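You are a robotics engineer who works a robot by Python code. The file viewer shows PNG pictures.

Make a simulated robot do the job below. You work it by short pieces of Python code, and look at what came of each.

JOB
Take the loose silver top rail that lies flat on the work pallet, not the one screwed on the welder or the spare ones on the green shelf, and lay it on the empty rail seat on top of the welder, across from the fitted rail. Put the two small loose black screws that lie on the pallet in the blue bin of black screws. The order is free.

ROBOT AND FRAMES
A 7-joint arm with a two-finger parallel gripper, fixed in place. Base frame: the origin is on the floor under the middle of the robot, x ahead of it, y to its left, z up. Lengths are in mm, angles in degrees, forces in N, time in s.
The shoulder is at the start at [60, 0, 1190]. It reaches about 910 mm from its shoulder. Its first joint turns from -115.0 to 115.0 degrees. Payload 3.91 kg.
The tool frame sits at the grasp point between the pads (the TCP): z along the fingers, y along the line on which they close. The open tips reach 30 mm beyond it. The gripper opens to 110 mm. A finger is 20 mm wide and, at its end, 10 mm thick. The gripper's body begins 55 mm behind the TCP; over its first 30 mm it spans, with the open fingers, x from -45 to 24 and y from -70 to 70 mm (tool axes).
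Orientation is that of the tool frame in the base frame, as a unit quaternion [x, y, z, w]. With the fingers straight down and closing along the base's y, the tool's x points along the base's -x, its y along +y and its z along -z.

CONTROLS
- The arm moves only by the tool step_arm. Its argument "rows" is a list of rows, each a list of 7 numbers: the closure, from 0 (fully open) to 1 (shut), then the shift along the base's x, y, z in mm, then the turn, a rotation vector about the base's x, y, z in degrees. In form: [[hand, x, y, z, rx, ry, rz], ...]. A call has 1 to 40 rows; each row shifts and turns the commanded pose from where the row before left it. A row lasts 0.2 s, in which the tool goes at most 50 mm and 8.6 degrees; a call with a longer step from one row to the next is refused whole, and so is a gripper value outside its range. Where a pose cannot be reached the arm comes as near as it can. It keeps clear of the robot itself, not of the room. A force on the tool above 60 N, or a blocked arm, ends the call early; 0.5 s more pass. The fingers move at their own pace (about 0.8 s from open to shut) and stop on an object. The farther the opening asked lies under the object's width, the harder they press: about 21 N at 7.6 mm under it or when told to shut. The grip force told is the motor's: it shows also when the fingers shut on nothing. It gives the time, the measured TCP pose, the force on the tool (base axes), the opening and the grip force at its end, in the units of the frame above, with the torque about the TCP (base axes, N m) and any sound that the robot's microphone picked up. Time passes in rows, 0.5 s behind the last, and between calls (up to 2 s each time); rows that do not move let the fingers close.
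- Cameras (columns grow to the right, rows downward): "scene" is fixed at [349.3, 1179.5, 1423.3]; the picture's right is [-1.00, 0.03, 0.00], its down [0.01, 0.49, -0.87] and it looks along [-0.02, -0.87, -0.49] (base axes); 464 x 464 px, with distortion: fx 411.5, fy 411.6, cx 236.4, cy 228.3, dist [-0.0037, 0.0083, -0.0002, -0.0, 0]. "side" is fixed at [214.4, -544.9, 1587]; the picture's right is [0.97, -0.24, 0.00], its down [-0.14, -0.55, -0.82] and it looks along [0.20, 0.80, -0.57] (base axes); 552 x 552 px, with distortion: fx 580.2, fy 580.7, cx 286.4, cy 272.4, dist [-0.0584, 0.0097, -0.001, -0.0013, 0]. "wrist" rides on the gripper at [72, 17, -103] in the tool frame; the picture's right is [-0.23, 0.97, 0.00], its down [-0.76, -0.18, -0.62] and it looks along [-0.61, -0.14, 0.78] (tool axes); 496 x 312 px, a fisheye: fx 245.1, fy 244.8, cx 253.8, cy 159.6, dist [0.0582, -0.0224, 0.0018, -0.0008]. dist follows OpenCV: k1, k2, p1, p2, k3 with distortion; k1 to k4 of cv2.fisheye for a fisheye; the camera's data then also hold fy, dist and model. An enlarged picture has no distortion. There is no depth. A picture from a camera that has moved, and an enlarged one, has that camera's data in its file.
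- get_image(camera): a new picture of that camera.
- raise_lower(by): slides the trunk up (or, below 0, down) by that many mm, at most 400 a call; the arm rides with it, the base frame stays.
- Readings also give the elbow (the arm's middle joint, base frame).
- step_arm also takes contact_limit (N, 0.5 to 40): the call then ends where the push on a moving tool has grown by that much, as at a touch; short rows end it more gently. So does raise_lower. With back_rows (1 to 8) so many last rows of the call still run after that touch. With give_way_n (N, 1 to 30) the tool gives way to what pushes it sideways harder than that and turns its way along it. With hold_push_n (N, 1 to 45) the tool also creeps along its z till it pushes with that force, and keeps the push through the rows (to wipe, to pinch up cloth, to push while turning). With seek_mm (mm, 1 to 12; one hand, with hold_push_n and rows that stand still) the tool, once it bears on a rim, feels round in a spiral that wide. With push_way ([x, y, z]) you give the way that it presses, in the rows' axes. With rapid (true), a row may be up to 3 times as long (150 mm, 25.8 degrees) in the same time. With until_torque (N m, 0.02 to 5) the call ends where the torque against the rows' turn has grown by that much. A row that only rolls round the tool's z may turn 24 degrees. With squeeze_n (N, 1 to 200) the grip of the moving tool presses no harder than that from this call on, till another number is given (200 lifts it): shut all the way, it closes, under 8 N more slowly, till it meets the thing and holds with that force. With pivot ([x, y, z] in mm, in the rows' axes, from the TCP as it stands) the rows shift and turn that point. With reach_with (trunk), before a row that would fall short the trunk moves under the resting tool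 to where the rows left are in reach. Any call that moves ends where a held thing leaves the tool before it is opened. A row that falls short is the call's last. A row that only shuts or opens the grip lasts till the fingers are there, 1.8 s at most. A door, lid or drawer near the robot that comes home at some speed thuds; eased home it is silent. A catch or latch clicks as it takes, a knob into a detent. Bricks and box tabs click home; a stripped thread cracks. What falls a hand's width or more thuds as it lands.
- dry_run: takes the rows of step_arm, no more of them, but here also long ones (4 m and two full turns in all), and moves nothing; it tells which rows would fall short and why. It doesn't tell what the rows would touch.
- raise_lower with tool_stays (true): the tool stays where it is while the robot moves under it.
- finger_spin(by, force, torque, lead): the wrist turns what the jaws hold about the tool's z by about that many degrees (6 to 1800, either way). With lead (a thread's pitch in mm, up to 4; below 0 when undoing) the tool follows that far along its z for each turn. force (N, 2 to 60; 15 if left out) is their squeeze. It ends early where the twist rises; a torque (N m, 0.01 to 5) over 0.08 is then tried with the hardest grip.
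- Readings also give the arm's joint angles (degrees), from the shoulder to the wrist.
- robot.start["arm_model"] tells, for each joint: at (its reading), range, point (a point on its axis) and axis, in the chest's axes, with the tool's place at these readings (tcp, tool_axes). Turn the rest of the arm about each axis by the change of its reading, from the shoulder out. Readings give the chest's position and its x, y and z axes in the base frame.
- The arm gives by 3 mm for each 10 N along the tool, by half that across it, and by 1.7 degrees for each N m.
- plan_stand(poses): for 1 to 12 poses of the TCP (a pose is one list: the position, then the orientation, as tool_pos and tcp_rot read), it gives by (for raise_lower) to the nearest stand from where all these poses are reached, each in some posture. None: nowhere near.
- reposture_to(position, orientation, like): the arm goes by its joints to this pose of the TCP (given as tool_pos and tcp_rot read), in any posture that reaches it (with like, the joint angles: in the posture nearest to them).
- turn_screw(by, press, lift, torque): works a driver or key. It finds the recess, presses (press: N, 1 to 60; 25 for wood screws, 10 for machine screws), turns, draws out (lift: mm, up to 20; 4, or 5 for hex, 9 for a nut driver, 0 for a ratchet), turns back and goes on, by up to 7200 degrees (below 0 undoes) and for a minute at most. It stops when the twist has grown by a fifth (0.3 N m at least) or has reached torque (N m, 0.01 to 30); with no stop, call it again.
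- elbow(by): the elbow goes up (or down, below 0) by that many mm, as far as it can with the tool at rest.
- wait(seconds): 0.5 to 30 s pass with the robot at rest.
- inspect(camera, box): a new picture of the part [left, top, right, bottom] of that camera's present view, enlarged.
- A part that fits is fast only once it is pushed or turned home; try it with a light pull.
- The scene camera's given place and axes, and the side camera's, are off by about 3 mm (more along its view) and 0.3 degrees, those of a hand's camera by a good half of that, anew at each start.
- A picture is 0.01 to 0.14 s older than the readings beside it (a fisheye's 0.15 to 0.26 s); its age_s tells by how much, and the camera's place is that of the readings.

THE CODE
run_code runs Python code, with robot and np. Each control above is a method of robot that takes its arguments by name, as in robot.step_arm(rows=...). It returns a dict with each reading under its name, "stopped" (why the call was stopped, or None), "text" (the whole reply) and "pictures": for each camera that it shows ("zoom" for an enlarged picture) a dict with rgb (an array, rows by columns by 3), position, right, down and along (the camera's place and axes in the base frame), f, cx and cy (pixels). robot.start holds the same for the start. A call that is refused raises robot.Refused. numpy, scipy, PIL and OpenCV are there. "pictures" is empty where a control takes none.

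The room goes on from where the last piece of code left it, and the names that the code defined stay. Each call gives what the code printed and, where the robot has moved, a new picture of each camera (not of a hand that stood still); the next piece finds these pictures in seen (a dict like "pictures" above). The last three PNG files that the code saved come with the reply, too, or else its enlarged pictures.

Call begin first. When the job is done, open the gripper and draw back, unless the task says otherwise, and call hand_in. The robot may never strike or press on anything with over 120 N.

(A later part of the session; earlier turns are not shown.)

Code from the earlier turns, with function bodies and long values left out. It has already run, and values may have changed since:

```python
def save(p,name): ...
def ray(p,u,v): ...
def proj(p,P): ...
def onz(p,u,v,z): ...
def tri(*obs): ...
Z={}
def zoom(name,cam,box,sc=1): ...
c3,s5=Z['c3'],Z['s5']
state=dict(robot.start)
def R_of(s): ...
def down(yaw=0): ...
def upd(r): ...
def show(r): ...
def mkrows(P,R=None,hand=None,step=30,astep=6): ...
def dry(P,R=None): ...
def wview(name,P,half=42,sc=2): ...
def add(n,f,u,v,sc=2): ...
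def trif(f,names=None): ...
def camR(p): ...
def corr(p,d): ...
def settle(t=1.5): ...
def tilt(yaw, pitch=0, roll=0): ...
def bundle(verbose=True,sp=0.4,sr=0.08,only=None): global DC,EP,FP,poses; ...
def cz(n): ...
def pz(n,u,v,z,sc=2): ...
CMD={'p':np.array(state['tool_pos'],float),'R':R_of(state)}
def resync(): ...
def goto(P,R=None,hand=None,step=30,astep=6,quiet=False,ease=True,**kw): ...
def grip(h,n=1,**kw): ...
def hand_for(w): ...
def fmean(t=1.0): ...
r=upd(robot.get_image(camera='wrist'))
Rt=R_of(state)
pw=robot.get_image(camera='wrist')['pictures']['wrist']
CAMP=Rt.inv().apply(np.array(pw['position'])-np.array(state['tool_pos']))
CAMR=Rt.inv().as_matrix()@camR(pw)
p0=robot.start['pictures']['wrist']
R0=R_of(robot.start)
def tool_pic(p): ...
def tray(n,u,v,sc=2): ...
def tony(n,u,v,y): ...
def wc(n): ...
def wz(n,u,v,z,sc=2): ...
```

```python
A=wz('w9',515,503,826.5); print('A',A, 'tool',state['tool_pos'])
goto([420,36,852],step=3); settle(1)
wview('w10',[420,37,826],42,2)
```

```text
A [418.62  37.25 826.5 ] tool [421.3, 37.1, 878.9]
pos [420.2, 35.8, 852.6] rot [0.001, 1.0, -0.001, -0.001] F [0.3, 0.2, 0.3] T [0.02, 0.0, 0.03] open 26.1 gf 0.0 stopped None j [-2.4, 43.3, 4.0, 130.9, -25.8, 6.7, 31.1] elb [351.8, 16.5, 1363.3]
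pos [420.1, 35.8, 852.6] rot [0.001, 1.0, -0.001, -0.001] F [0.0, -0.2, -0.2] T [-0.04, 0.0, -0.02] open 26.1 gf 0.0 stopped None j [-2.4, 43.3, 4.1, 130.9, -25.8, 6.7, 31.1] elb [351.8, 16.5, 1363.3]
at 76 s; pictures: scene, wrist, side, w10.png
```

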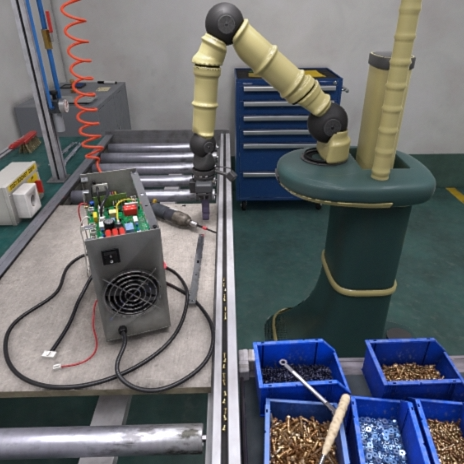

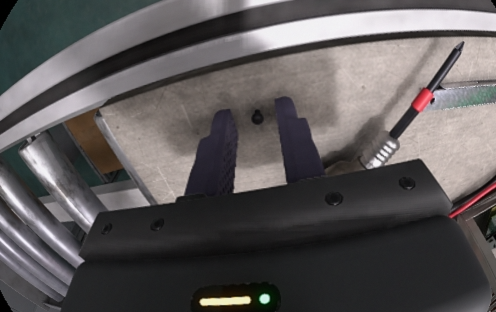

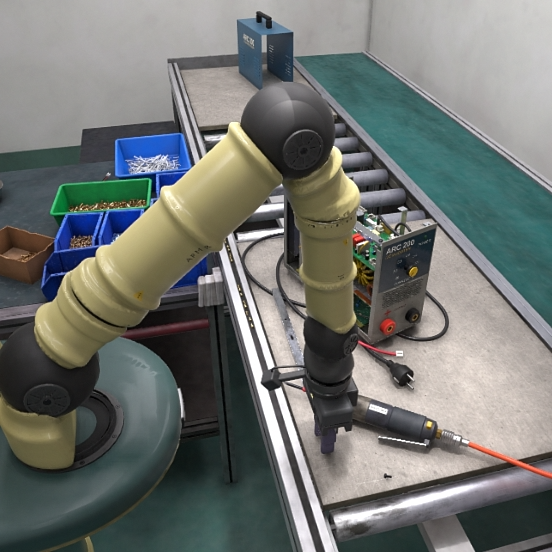

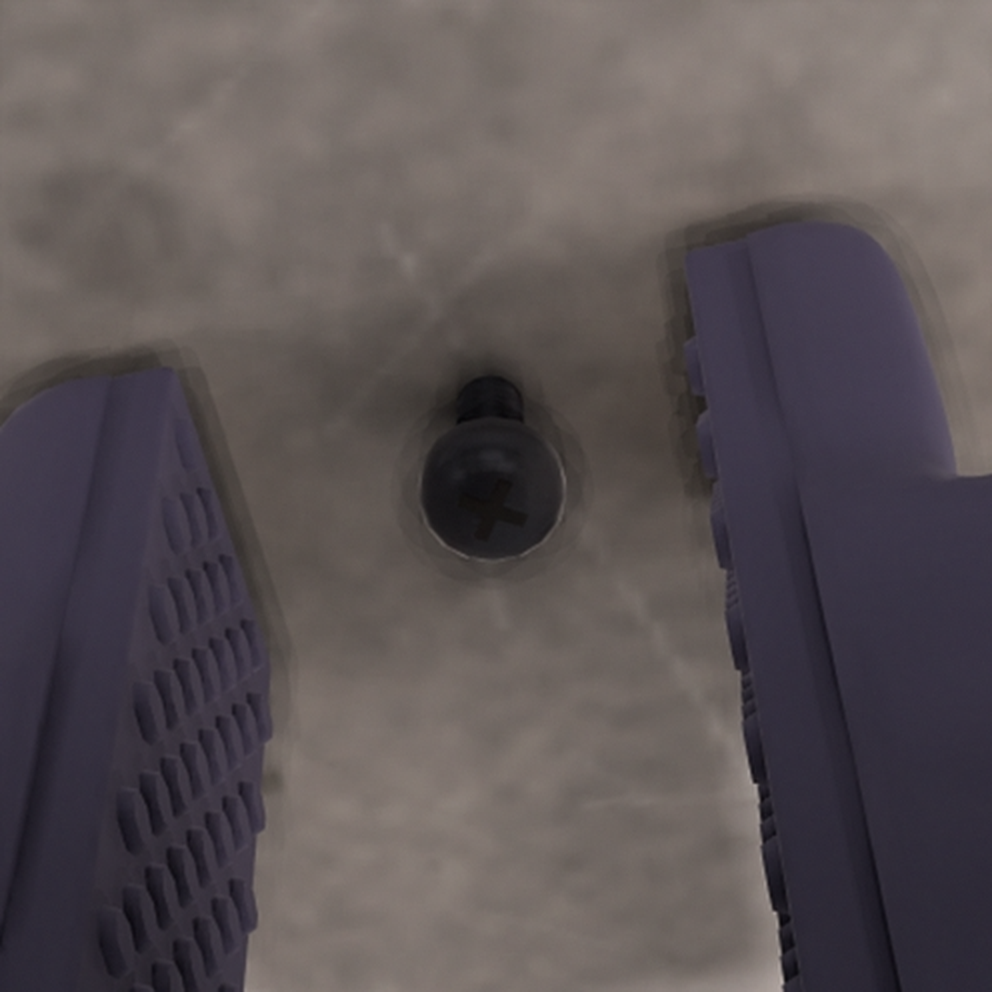

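```python
A=wz('w10',493,488,826.5); print('A',A, 'tool',state['tool_pos'])
goto([420,36,850],step=1.5); settle(0.5)
for w in (20,15,11): grip(hand_for(w))
r=grip(1.0,n=3,squeeze_n=10); 
goto([420,36,875],step=4); settle(0.5)
wview('w11',np.array(state['tool_pos'])+[0,0,-25],42,2)
zoom('s11','side',[295,410,365,480],1)
```

```text
A [417.91  36.34 826.5 ] tool [420.1, 35.8, 852.6]
pos [420.8, 35.8, 850.2] rot [0.002, 1.0, -0.001, -0.001] F [0.2, 0.2, 0.9] T [-0.03, -0.03, 0.0] open 26.1 gf 0.1 stopped None j [-2.5, 43.6, 3.8, 130.9, -25.9, 6.3, 31.2] elb [356.1, 17.3, 1359.3]
pos [421.2, 35.6, 850.6] rot [0.001, 1.0, -0.001, -0.001] F [-0.2, 0.4, -0.1] T [0.01, 0.01, -0.01] open 26.1 gf 0.0 stopped None j [-2.5, 43.5, 3.8, 130.9, -25.9, 6.4, 31.1] elb [357.5, 14.6, 1364.3]
pos [421.0, 35.7, 850.2] rot [0.001, 1.0, -0.001, -0.001] F [-0.7, -0.5, -0.1] T [0.0, -0.02, 0.01] open 20.2 gf 0.1 stopped None j [-2.5, 43.6, 3.8, 130.9, -25.8, 6.3, 31.1] elb [356.0, 15.2, 1359.9]
pos [421.1, 35.8, 849.9] rot [0.001, 1.0, -0.001, -0.001] F [0.4, 0.1, 0.8] T [0.01, 0.03, -0.01] open 15.2 gf 0.1 stopped None j [-2.5, 43.7, 3.8, 130.9, -25.8, 6.3, 31.1] elb [356.0, 15.2, 1359.9]
pos [420.8, 36.1, 850.0] rot [0.0, 1.0, -0.001, -0.001] F [0.8, 0.1, -0.2] T [-0.01, -0.02, -0.02] open 11.0 gf 0.1 stopped None j [-2.6, 43.6, 3.9, 130.8, -25.8, 6.4, 31.1] elb [356.0, 15.2, 1359.9]
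pos [420.7, 35.9, 850.8] rot [0.0, 1.0, -0.001, -0.002] F [-0.2, -0.8, 0.5] T [-0.02, -0.02, 0.0] open 6.7 gf 18.6 stopped None j [-2.5, 43.5, 3.8, 130.9, -25.9, 6.4, 31.0] elb [355.3, 17.2, 1366.2]
pos [420.1, 36.6, 874.6] rot [0.0, 1.0, -0.001, -0.001] F [-0.5, 0.2, -0.2] T [-0.02, -0.01, 0.01] open 6.7 gf 19.8 stopped None j [-0.5, 39.7, 6.4, 131.5, -25.0, 10.1, 30.2] elb [337.8, 7.1, 1379.1]
pos [420.0, 36.5, 874.6] rot [0.0, 1.0, -0.001, -0.002] F [-0.5, -0.8, 0.3] T [0.0, -0.02, -0.02] open 6.7 gf 18.8 stopped None j [-0.5, 39.7, 6.4, 131.5, -25.0, 10.1, 30.2] elb [337.8, 7.1, 1379.1]
at 84 s; pictures: scene, wrist, side, w11.png, s11.png
```

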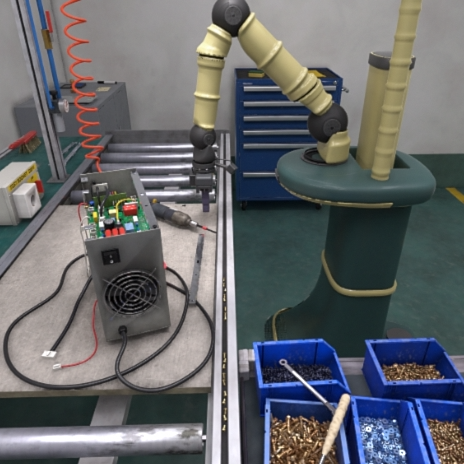

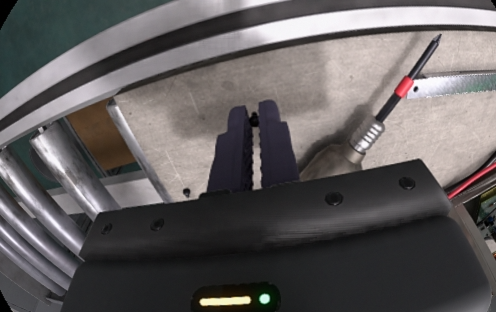

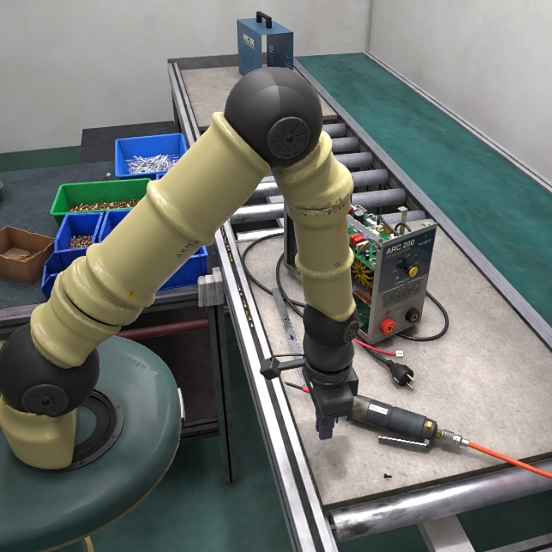

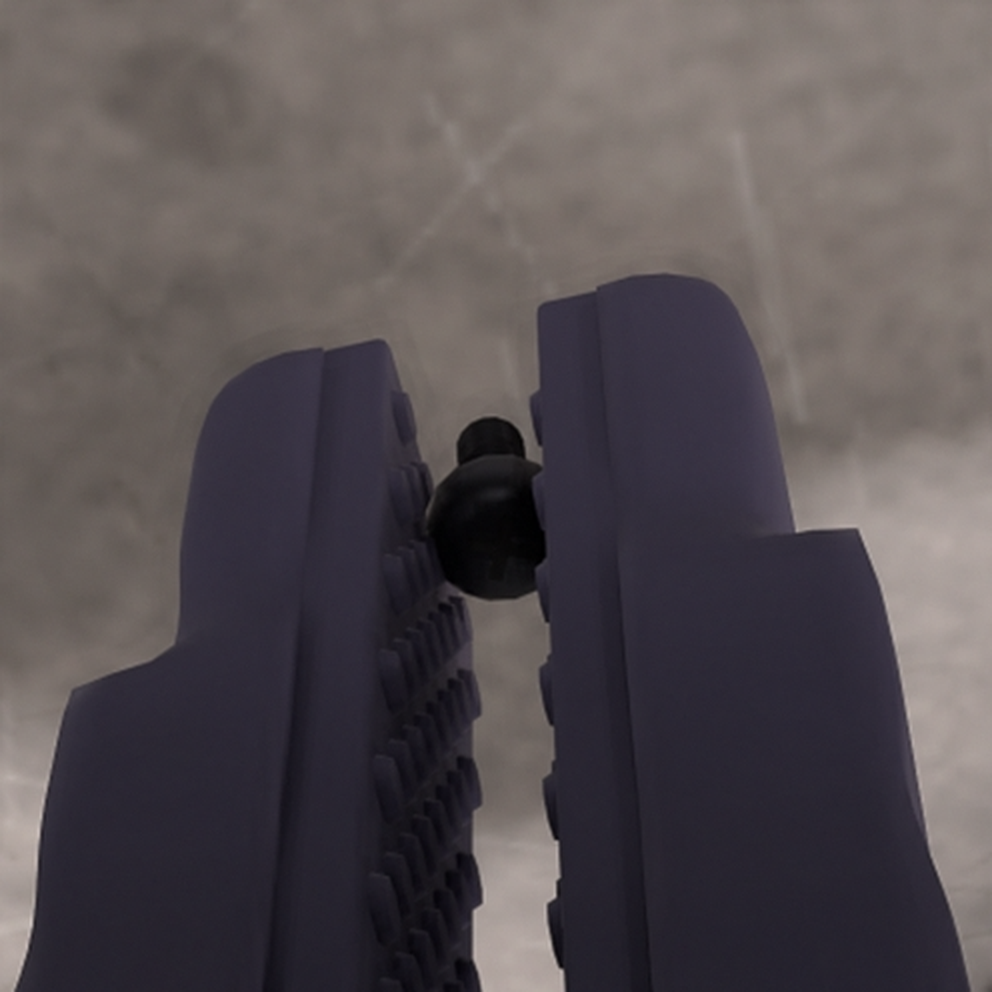

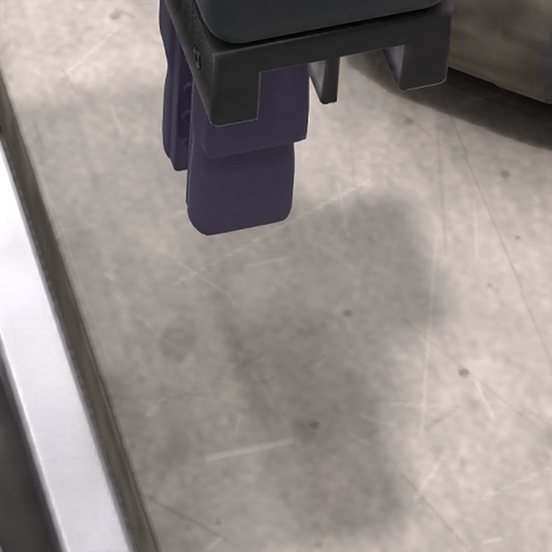

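```python
goto([420,40,990],step=15,quiet=True)
goto([385,300,1000],down(40),step=20,quiet=True)
goto([290,520,1000],down(70),step=20,quiet=True)
goto([205,635,960],down(90),step=15); settle(1)
wview('w12',[215,650,820],95,2)
```

```text
pos [207.5, 631.4, 962.0] rot [-0.707, 0.708, -0.001, -0.001] F [-0.4, 0.4, 0.1] T [0.02, 0.0, 0.03] open 6.7 gf 19.6 stopped None j [-61.9, 64.0, 37.9, 56.9, -36.3, 69.3, 5.1] elb [213.2, 328.6, 1250.4]
pos [205.9, 632.8, 962.2] rot [0.707, -0.707, 0.001, 0.001] F [0.1, -0.8, -0.3] T [0.0, -0.01, 0.02] open 6.7 gf 19.0 stopped None j [-61.9, 64.0, 37.9, 56.9, -36.3, 69.4, 5.1] elb [213.2, 328.6, 1250.4]
at 99 s; pictures: scene, wrist, side, w12.png
```

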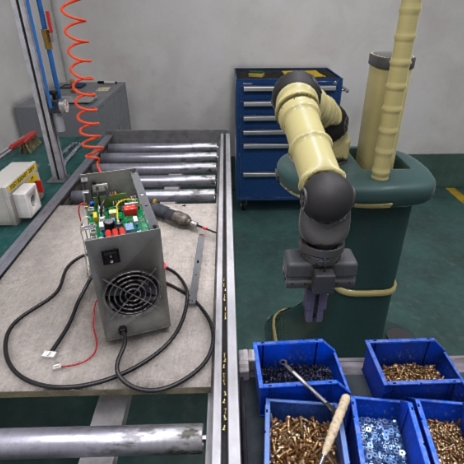

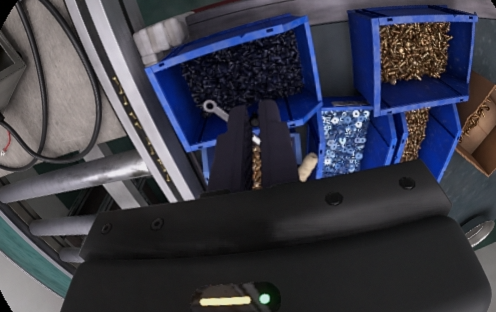

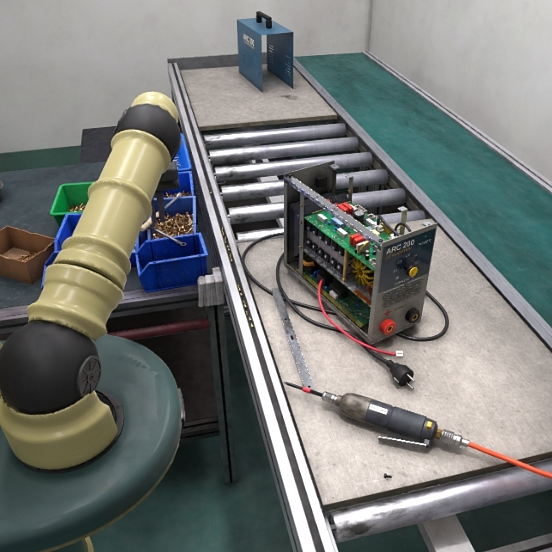

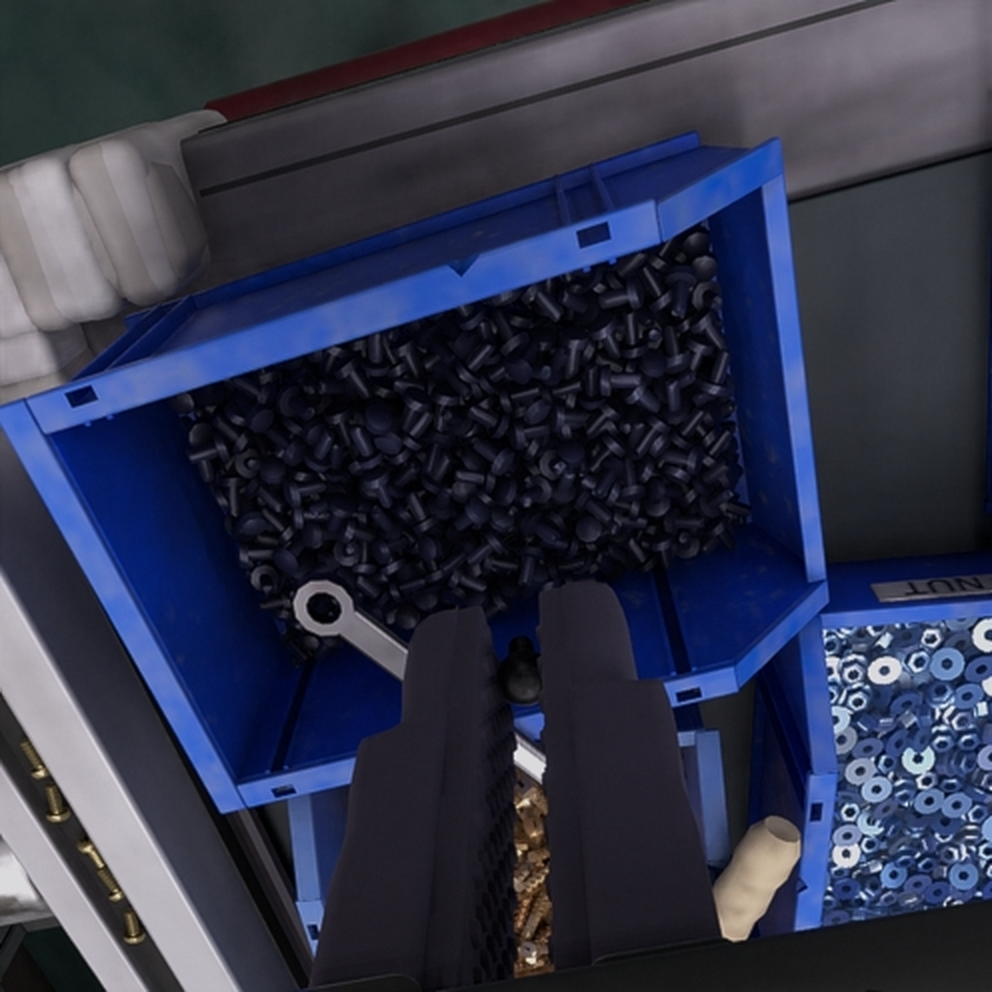

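```python
for nm,q in dict(inner_xp_ym=(47,435),inner_xp_yp=(240,782),inner_top_xm_ym=(661,236),inner_top_xm_yp=(735,669),ring=(323,607),shaft=(410,668),shaft2=(535,765)).items():
    print(nm,wz('w12',*q,848))
print('ring tri',tri((wc('w12'),323/2,607/2),(c3,172,132),(s5,433,370)))
print('handle end',tri((wc('w12'),780/2,830/2),(s5,301,323)))
for z in (770,780,790,800): print(z,wz('w12',180,402,z),wz('w12',748,520,z),onz(c3,95,155,z),onz(c3,330,150,z))
```

```text
inner_xp_ym [298.08 604.93 848.  ]
inner_xp_yp [293.55 692.68 848.  ]
inner_top_xm_ym [173.81 598.75 848.  ]
inner_top_xm_yp [170.43 689.33 848.  ]
ring [257.29 652.82 848.  ]
shaft [243.04 671.82 848.  ]
shaft2 [221.06 704.64 848.  ]
ring tri (array([254.36, 655.13, 850.17]), [3.75, 3.98, 2.16])
handle end (array([164.87, 724.59, 865.86]), [1.44, 1.44])
770 [298.02 621.18 770.  ] [154.36 688.48 770.  ] [283.03 600.63 770.  ] [149.83 600.65 770.  ]
780 [294.38 619.13 780.  ] [155.59 684.15 780.  ] [284.05 609.49 780.  ] [152.88 609.51 780.  ]
790 [290.73 617.09 790.  ] [156.82 679.82 790.  ] [285.06 618.35 790.  ] [155.93 618.37 790.  ]
800 [287.09 615.04 800.  ] [158.05 675.49 800.  ] [286.08 627.21 800.  ] [158.99 627.23 800.  ]
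at 99 s; pictures: none, as the robot has not moved
```

```python
goto([200,641,900],step=12,quiet=True)
goto([200,641,842],step=5,contact_limit=5); settle(0.5)
wview('w13a',np.array(state['tool_pos'])+[0,0,-40],55,2)
r=grip(hand_for(20),n=2); print(r['text'][-200:]); settle(1)
wview('w13b',np.array(state['tool_pos'])+[0,0,-40],55,2)
```

```text
pos [201.8, 640.4, 843.1] rot [0.707, -0.707, 0.001, 0.001] F [0.8, -0.6, -0.5] T [-0.01, 0.01, 0.02] open 6.7 gf 19.3 stopped None j [-63.7, 75.3, 35.8, 54.1, -40.5, 60.9, 6.6] elb [210.7, 356.4, 1174.4]
pos [201.9, 640.3, 843.2] rot [0.707, -0.707, 0.001, 0.001] F [0.4, 0.6, 0.1] T [-0.01, -0.02, -0.06] open 6.7 gf 19.0 stopped None j [-63.7, 75.3, 35.8, 54.1, -40.5, 61.0, 6.6] elb [210.7, 356.4, 1174.4]
pos [201.2, 640.0, 843.5] rot [0.707, -0.707, 0.001, 0.001] F [0.0, 0.8, -0.3] T [0.01, -0.01, -0.03] open 19.7 gf 0.1 stopped None j [-63.8, 75.4, 35.8, 54.1, -40.5, 60.9, 6.7] elb [210.7, 356.4, 1174.4]
 the tool's z of: [200.0, -190.0]
trunk travel left (down, up): [-691.0, 299.0]
chest position: [0.7, -0.1, 1105.4]
chest axes: [[1.0, -0.0003, -0.0001], [0.0003, 1.0, -0.0002], [0.0001, 0.0002, 1.0]]
pos [201.3, 639.9, 843.6] rot [0.707, -0.707, 0.001, 0.001] F [-0.6, -0.9, -0.2] T [-0.01, 0.0, -0.03] open 19.7 gf 0.0 stopped None j [-63.8, 75.3, 35.8, 54.0, -40.5, 61.0, 6.6] elb [210.7, 356.4, 1174.4]
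at 109 s; pictures: scene, wrist, side, w13a.png, w13b.png
```

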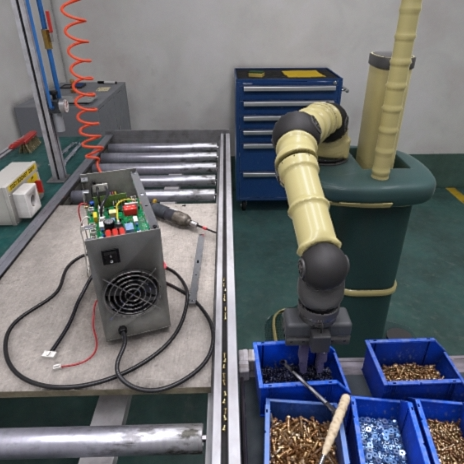

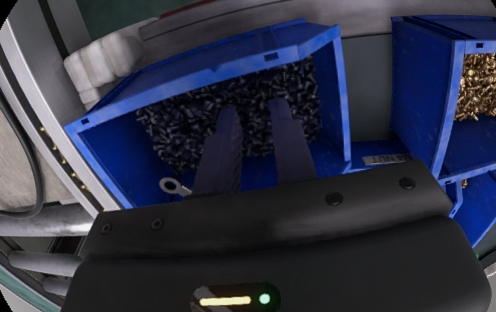

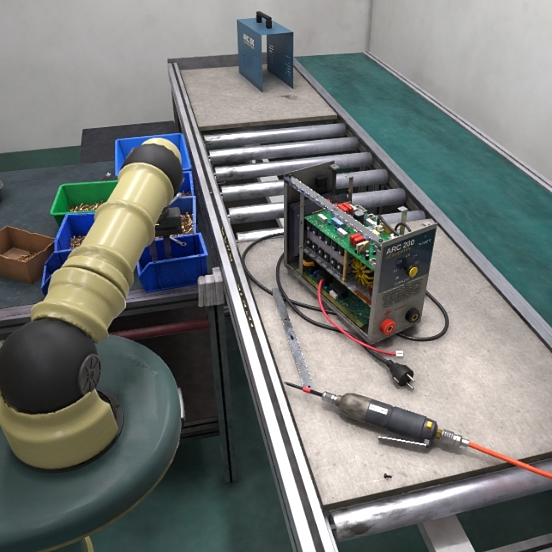

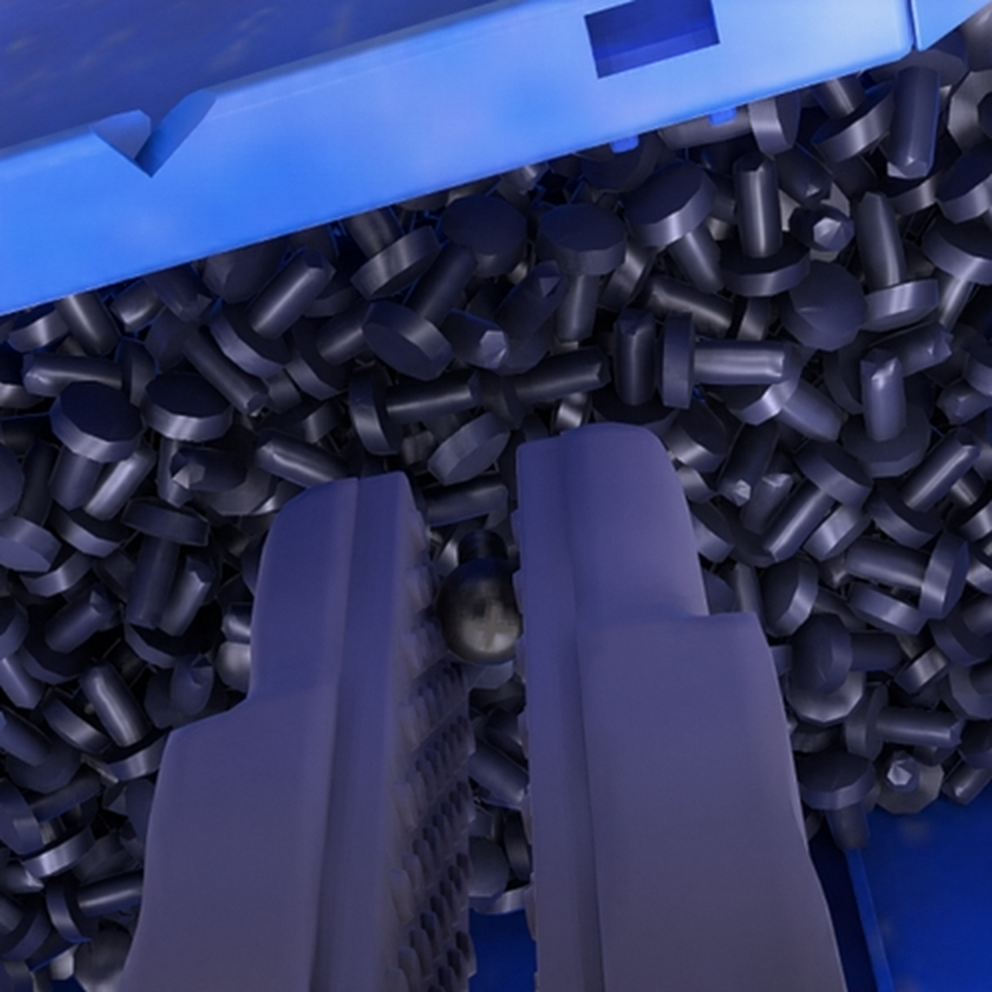

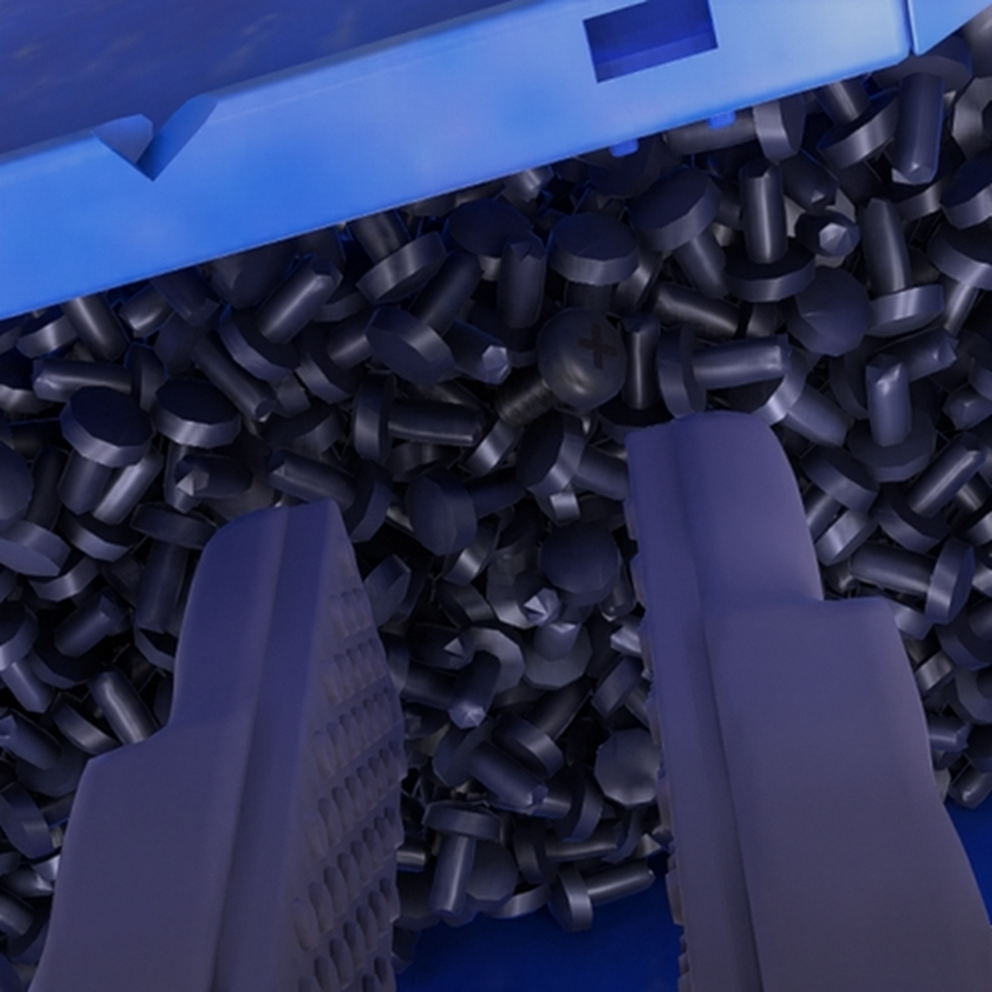

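```python
goto([200,641,990],step=15,quiet=True)
goto([290,520,1000],down(70),step=25,quiet=True)
goto([385,300,1000],down(40),step=25,quiet=True)
goto([430,80,1000],down(0),step=25,quiet=True)
goto([498,-45,980],down(-20),hand=hand_for(26),step=20,quiet=True)
goto([498,-45,900],step=8); settle(1)
wview('w14',[498,-45,820],42,2)
```

```text
pos [497.1, -46.0, 900.4] rot [0.172, 0.985, 0.0, 0.0] F [-0.1, 0.0, -0.5] T [0.01, 0.0, 0.0] open 25.6 gf 0.0 stopped None j [14.1, 41.1, 10.7, 115.8, -17.1, 24.7, 29.5] elb [336.3, -61.5, 1371.0]
pos [497.6, -46.4, 900.7] rot [0.173, 0.985, 0.0, 0.0] F [0.3, -0.4, 0.5] T [0.02, 0.01, 0.03] open 25.6 gf 0.1 stopped None j [14.2, 41.1, 10.8, 115.6, -17.1, 24.8, 29.5] elb [336.3, -61.5, 1371.0]
at 133 s; pictures: scene, wrist, side, w14.png
```

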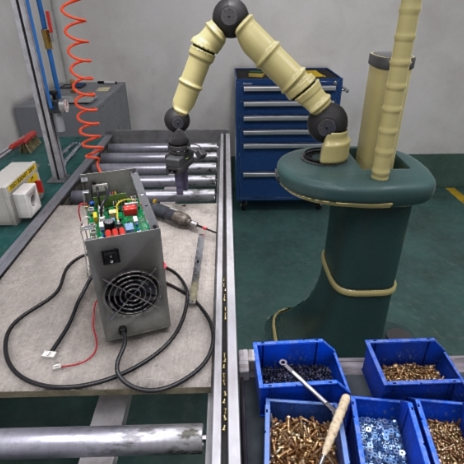

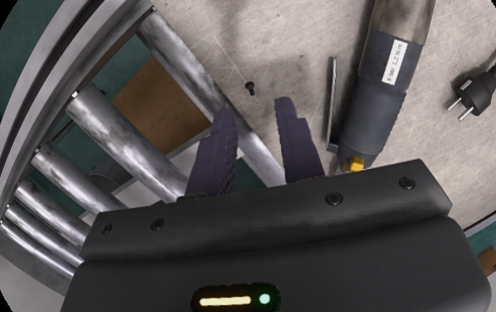

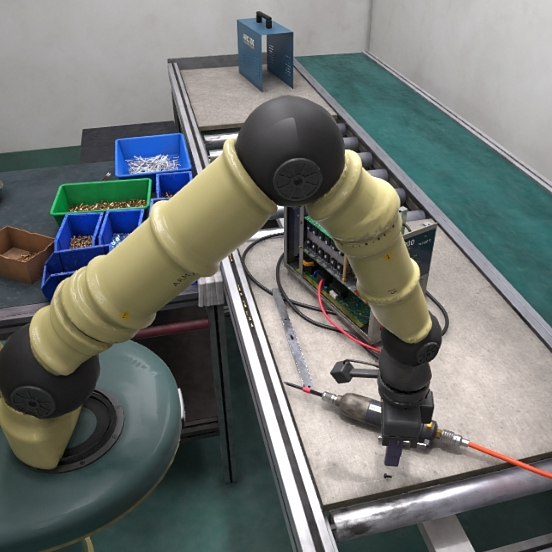

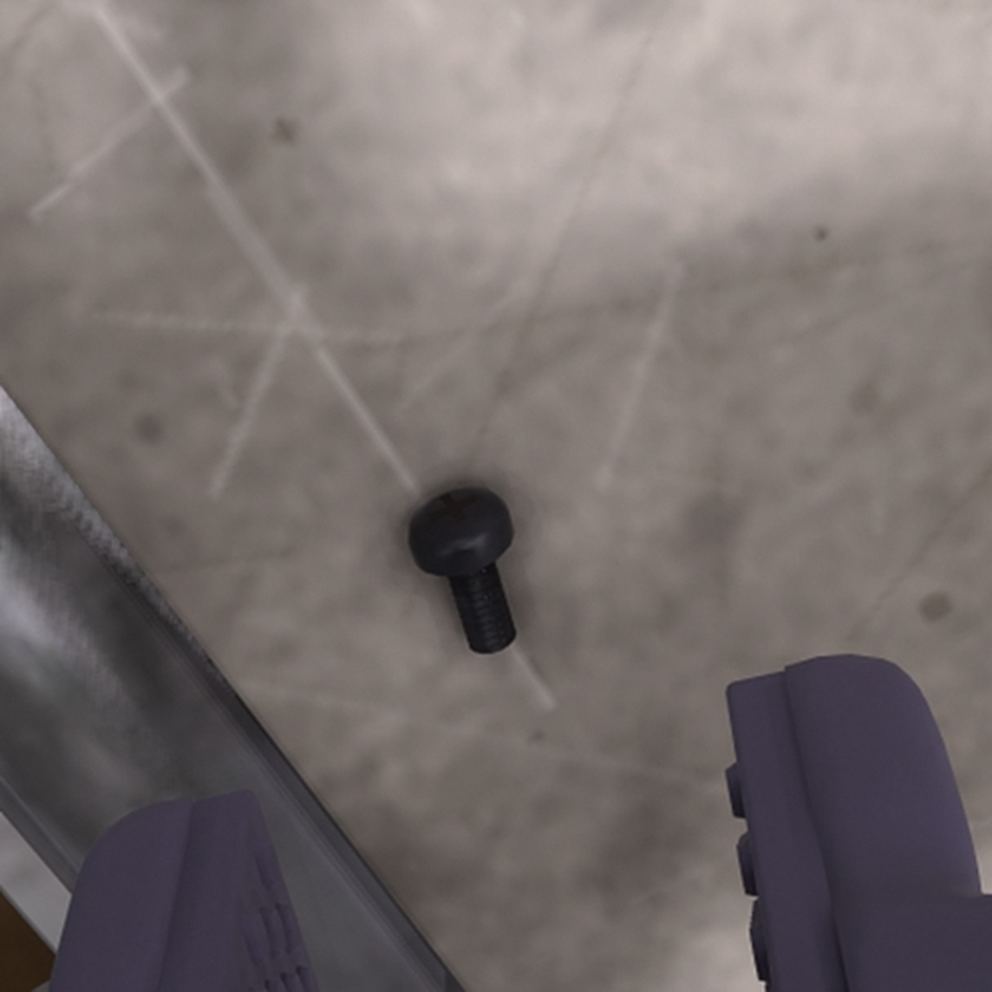

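```python
H=wz('w14',461,531,821); T=wz('w14',492,645,819); print(H,T,np.degrees(np.arctan2(*(T-H)[[1,0]])))
Rg=down(-20); yv=Rg.apply([0,1,0])
tgt=H-1.0*yv+0.8*(T-H)/np.linalg.norm(T-H)
goto([tgt[0],tgt[1],875],step=5,quiet=True); goto([tgt[0],tgt[1],856],step=3); settle(1)
wview('w15',H,42,2)
```

```text
[495.61 -48.37 821.  ] [504.74 -51.77 819.  ] -20.43861268838683
pos [496.3, -52.0, 856.1] rot [0.173, 0.985, -0.001, -0.001] F [0.1, 0.1, 0.3] T [0.01, 0.01, -0.01] open 25.6 gf 0.1 stopped None j [12.7, 46.8, 7.9, 115.7, -18.2, 18.8, 30.1] elb [363.7, -59.8, 1344.9]
pos [496.1, -50.7, 854.9] rot [0.173, 0.985, -0.001, -0.002] F [-0.5, -0.1, 0.0] T [-0.03, -0.02, 0.0] open 25.6 gf 0.0 stopped None j [12.7, 46.8, 7.9, 115.7, -18.2, 18.8, 30.1] elb [363.7, -59.8, 1344.9]
at 142 s; pictures: scene, wrist, side, w15.png
```

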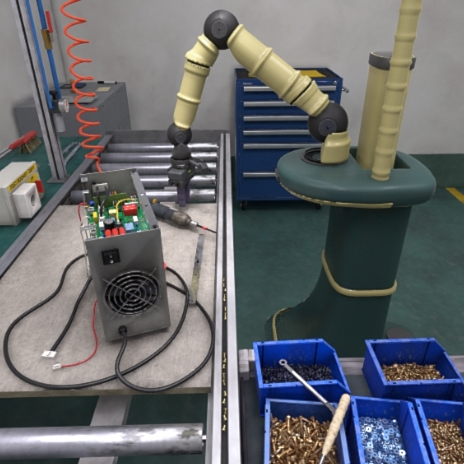

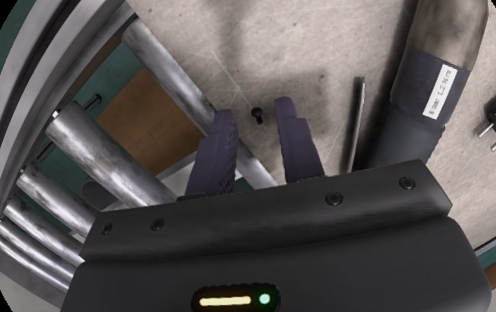

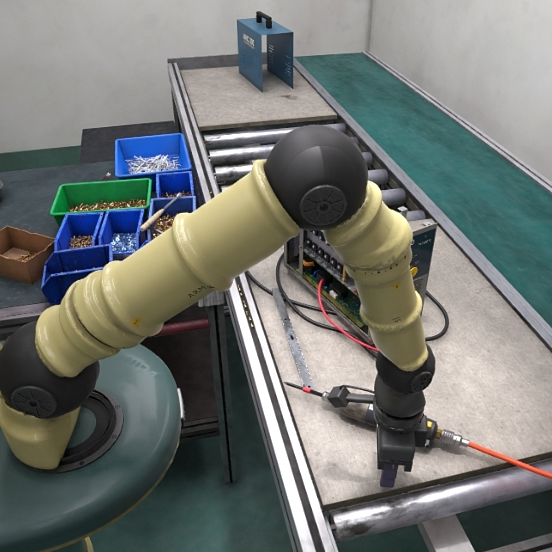

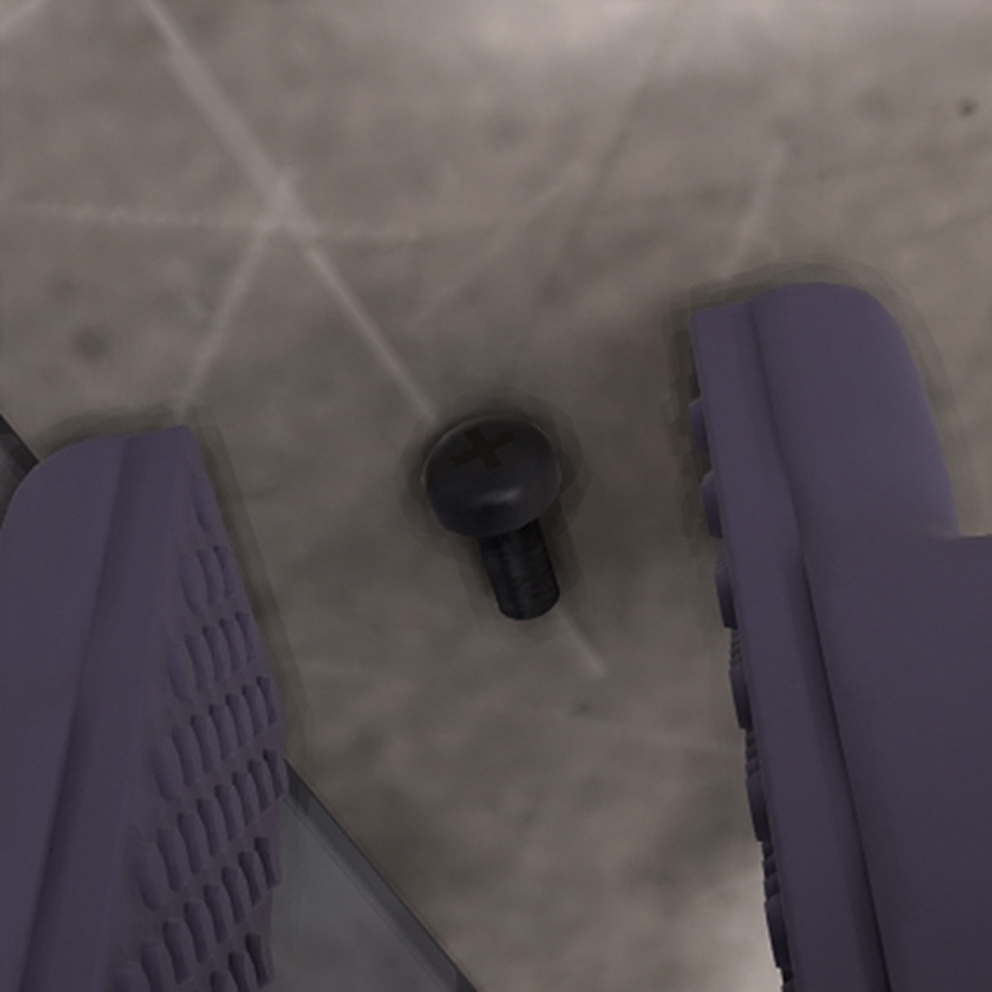

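```python
print(wz('w15',493,477,821),state['tool_pos'],CMD['p'])
goto(CMD['p']+yv*0.7+[0,0,-5],step=1.5,quiet=True)
def touch_down(maxn=10,dz=0.8,th=2.0):
    f0,p=fmean(1.0); print('start',CMD['p'],p,f0)
    for i in range(maxn):
        goto(CMD['p']+[0,0,-dz],quiet=True,ease=False)
        f,p=fmean(0.6); print(CMD['p'],p,f)
        if f[2]-f0[2]>th and f[2]>th*0.8: return True
    return False
touch_down(8)
goto(CMD['p']+[0,0,1.2],quiet=True,ease=False); print(fmean(0.6))
wview('w16',H,42,2)
```

```text
[495.27 -48.34 821.  ] [496.1, -50.7, 854.9] [496.01 -49.58 856.  ]
start [496.25 -48.93 851.  ] [496.5 -50.3 852.9] [-0.5  0.2  0.4]
[496.25 -48.93 850.2 ] [496.2 -50.5 851.8] [ 1.1  0.6 -0.1]
[496.25 -48.93 849.4 ] [494.7 -50.6 850.3] [ 0.6 -0.7  0.3]
[496.25 -48.93 848.6 ] [496.9 -50.3 849. ] [0.6 0.3 0.3]
[496.25 -48.93 847.8 ] [495.3 -51.4 847.6] [ 0.3  0.3 -0.1]
[496.25 -48.93 847.  ] [494.8 -51.3 847. ] [ 0.4 -0.2  1.8]
[496.25 -48.93 846.2 ] [495.3 -51.1 847. ] [-0.7 -0.4  4. ]
(array([0. , 0.7, 0.6]), array([496.5, -51.9, 847.2]))
at 158 s; pictures: scene, wrist, side, w16.png
```

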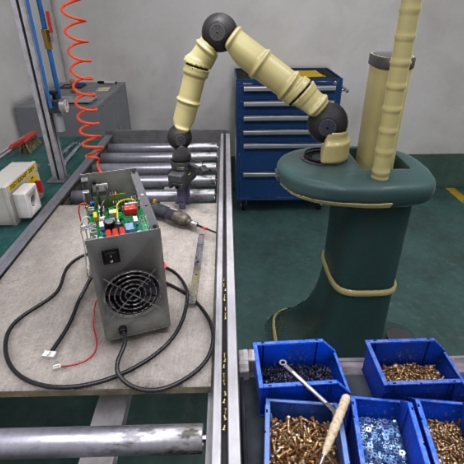

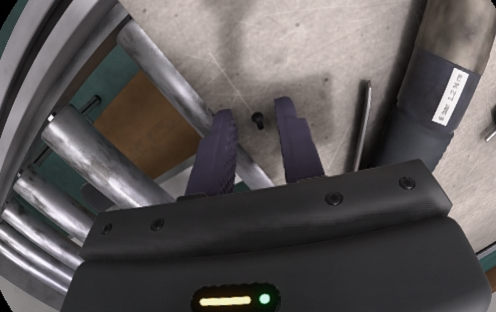

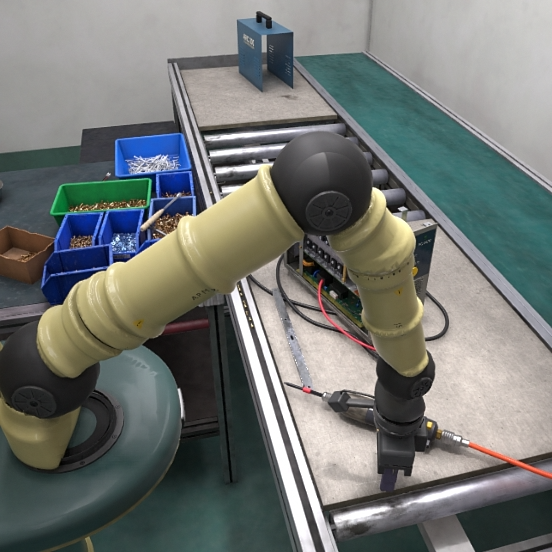

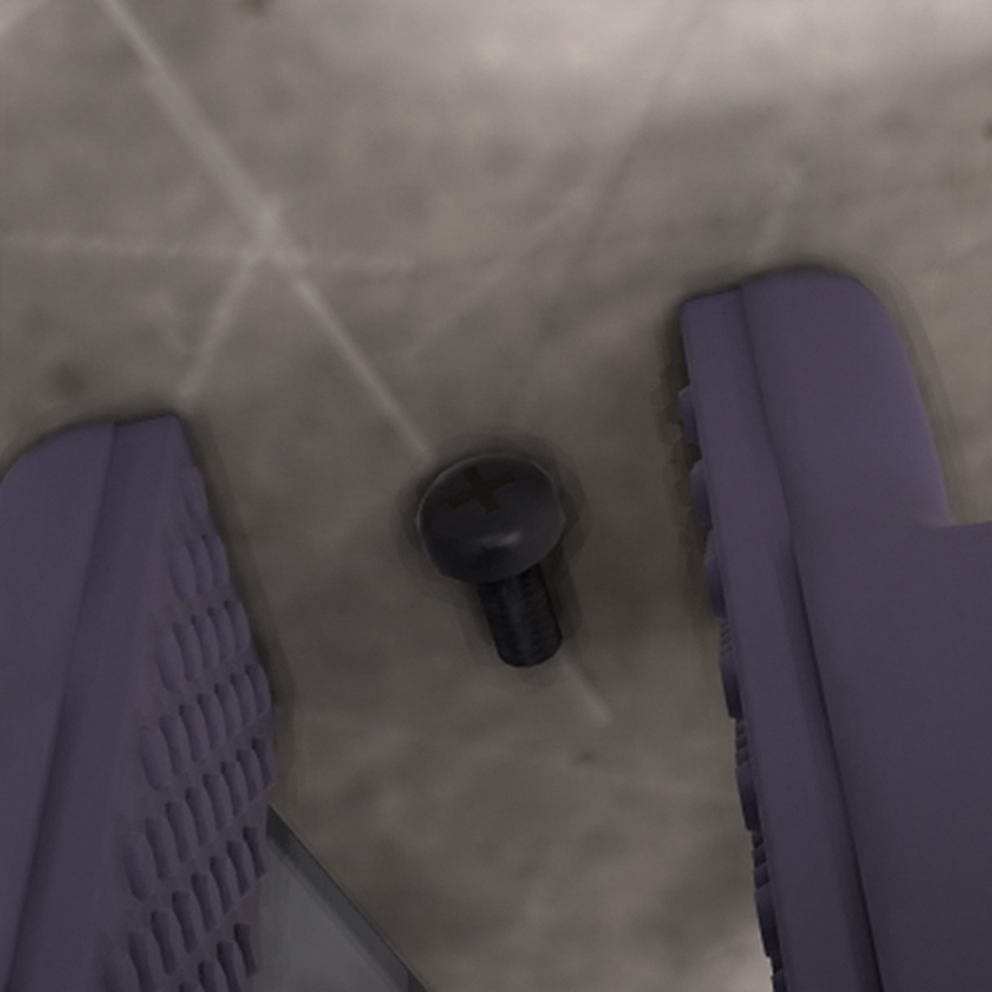

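```python
goto(CMD['p']+yv*1.5+[0,0,0.5],ease=False)
for w in (20,15,11): grip(hand_for(w))
r=grip(1.0,n=3)
goto(CMD['p']+[0,0,25],step=3); settle(0.5)
wview('w17',np.array(state['tool_pos'])+[0,0,-25],42,2)
```

```text
pos [497.0, -49.6, 848.5] rot [0.174, 0.985, -0.001, -0.001] F [-0.4, -0.3, -1.0] T [0.0, 0.01, -0.03] open 25.5 gf 0.0 stopped None j [12.1, 47.8, 7.4, 115.4, -18.1, 18.0, 30.2] elb [368.2, -61.2, 1339.5]
pos [497.0, -48.9, 847.3] rot [0.174, 0.985, -0.001, -0.001] F [0.1, 0.3, -0.2] T [-0.01, 0.01, 0.0] open 21.4 gf 0.1 stopped None j [12.1, 48.0, 7.4, 115.2, -18.1, 18.1, 30.3] elb [366.2, -59.7, 1338.3]
pos [498.2, -49.7, 848.8] rot [0.174, 0.985, -0.001, -0.001] F [0.1, -0.5, -0.2] T [0.02, -0.02, -0.02] open 14.7 gf 0.2 stopped None j [12.1, 47.9, 7.4, 115.2, -18.0, 18.2, 30.2] elb [369.3, -61.6, 1339.3]
pos [498.2, -49.1, 847.1] rot [0.174, 0.985, 0.0, -0.002] F [-0.6, -0.2, 0.2] T [0.01, 0.03, -0.02] open 10.6 gf 0.1 stopped None j [12.1, 48.0, 7.4, 115.1, -18.0, 18.2, 30.2] elb [368.5, -62.2, 1337.6]
pos [495.5, -51.3, 846.2] rot [0.175, 0.985, 0.0, -0.001] F [0.2, 0.1, -1.0] T [0.03, -0.03, 0.02] open 6.7 gf 18.5 stopped None j [12.2, 47.9, 7.4, 115.4, -18.0, 18.0, 30.2] elb [366.5, -60.7, 1336.4]
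pos [496.6, -48.6, 872.1] rot [0.175, 0.985, 0.0, -0.002] F [0.0, 0.1, 0.4] T [-0.04, 0.0, -0.02] open 6.7 gf 18.4 stopped None j [12.9, 44.5, 8.6, 115.8, -17.1, 21.0, 29.6] elb [351.2, -62.5, 1358.1]
pos [496.8, -48.6, 871.9] rot [0.175, 0.985, 0.0, -0.002] F [0.6, 0.4, 0.8] T [0.0, -0.01, -0.02] open 6.7 gf 18.1 stopped None j [12.9, 44.6, 8.6, 115.8, -17.1, 21.0, 29.6] elb [351.2, -62.5, 1358.1]
at 171 s; pictures: scene, wrist, side, w17.png
```

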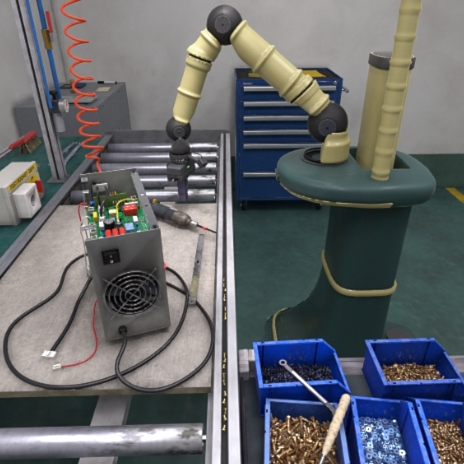

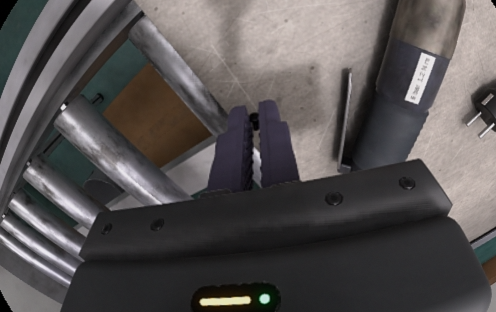

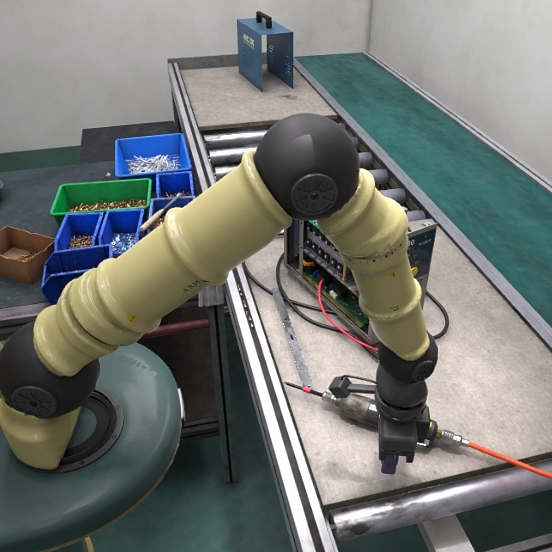

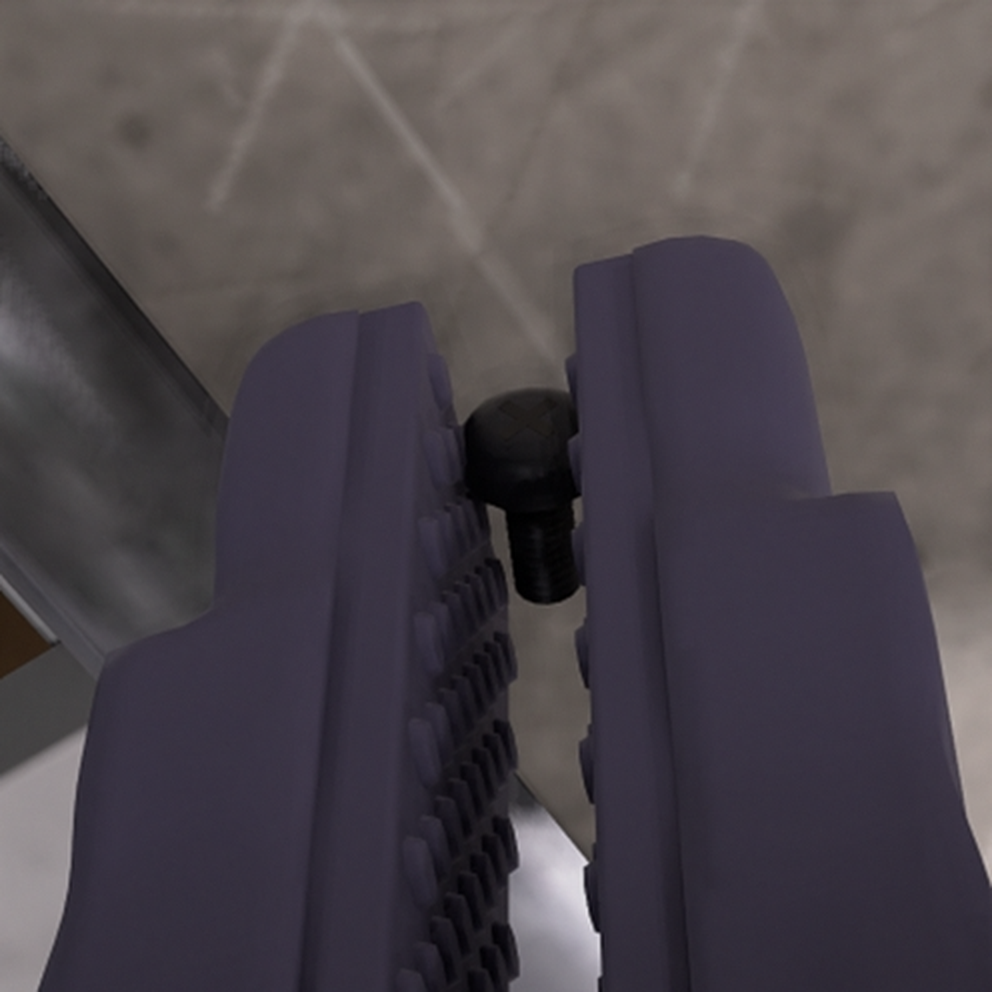

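```python
goto([496,-45,980],step=12,quiet=True)
goto([430,80,1000],down(0),step=18,quiet=True)
goto([385,300,1000],down(40),step=20,quiet=True)
goto([290,520,1000],down(70),step=20,quiet=True)
goto([200,643,980],down(90),step=15,quiet=True); settle(0.5)
goto([200,643,900],step=10,quiet=True)
goto([200,643,842],step=5,contact_limit=5); settle(0.5)
wview('w18a',np.array(state['tool_pos'])+[0,0,-40],55,2)
if state['opening']>5:
    r=grip(hand_for(20),n=2); settle(1)
    wview('w18b',np.array(state['tool_pos'])+[0,0,-40],55,2)
```

```text
pos [195.4, 641.9, 979.0] rot [-0.707, 0.707, 0.0, 0.0] F [-0.2, 0.1, -0.1] T [-0.01, -0.06, -0.03] open 6.7 gf 17.6 stopped None j [-62.9, 64.3, 39.6, 53.0, -36.9, 72.9, 5.2] elb [201.5, 334.5, 1250.7]
pos [199.7, 641.2, 840.5] rot [0.707, -0.707, 0.0, -0.001] F [0.0, 0.0, -0.4] T [-0.02, 0.0, -0.02] open 6.7 gf 18.9 stopped None j [-63.5, 75.6, 36.8, 54.1, -41.5, 61.1, 7.1] elb [212.9, 355.6, 1173.3]
pos [201.5, 639.8, 841.4] rot [-0.706, 0.708, 0.001, 0.001] F [-0.5, 0.2, -0.1] T [-0.02, -0.01, 0.0] open 6.7 gf 18.7 stopped None j [-63.5, 75.6, 36.8, 54.1, -41.5, 61.1, 7.1] elb [209.5, 353.3, 1171.3]
pos [197.7, 640.6, 840.9] rot [0.708, -0.706, -0.001, -0.001] F [-0.5, 0.6, 0.3] T [0.03, 0.01, 0.03] open 19.5 gf 0.1 stopped None j [-63.5, 75.6, 36.8, 54.1, -41.4, 61.2, 7.0] elb [207.7, 355.3, 1170.3]
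pos [199.6, 641.0, 840.7] rot [-0.707, 0.707, 0.0, 0.0] F [0.4, 0.6, -0.3] T [0.03, -0.02, 0.01] open 19.5 gf 0.1 stopped None j [-63.5, 75.5, 36.7, 54.3, -41.4, 61.0, 7.2] elb [209.9, 353.2, 1173.6]
at 203 s; pictures: scene, wrist, side, w18a.png, w18b.png
```

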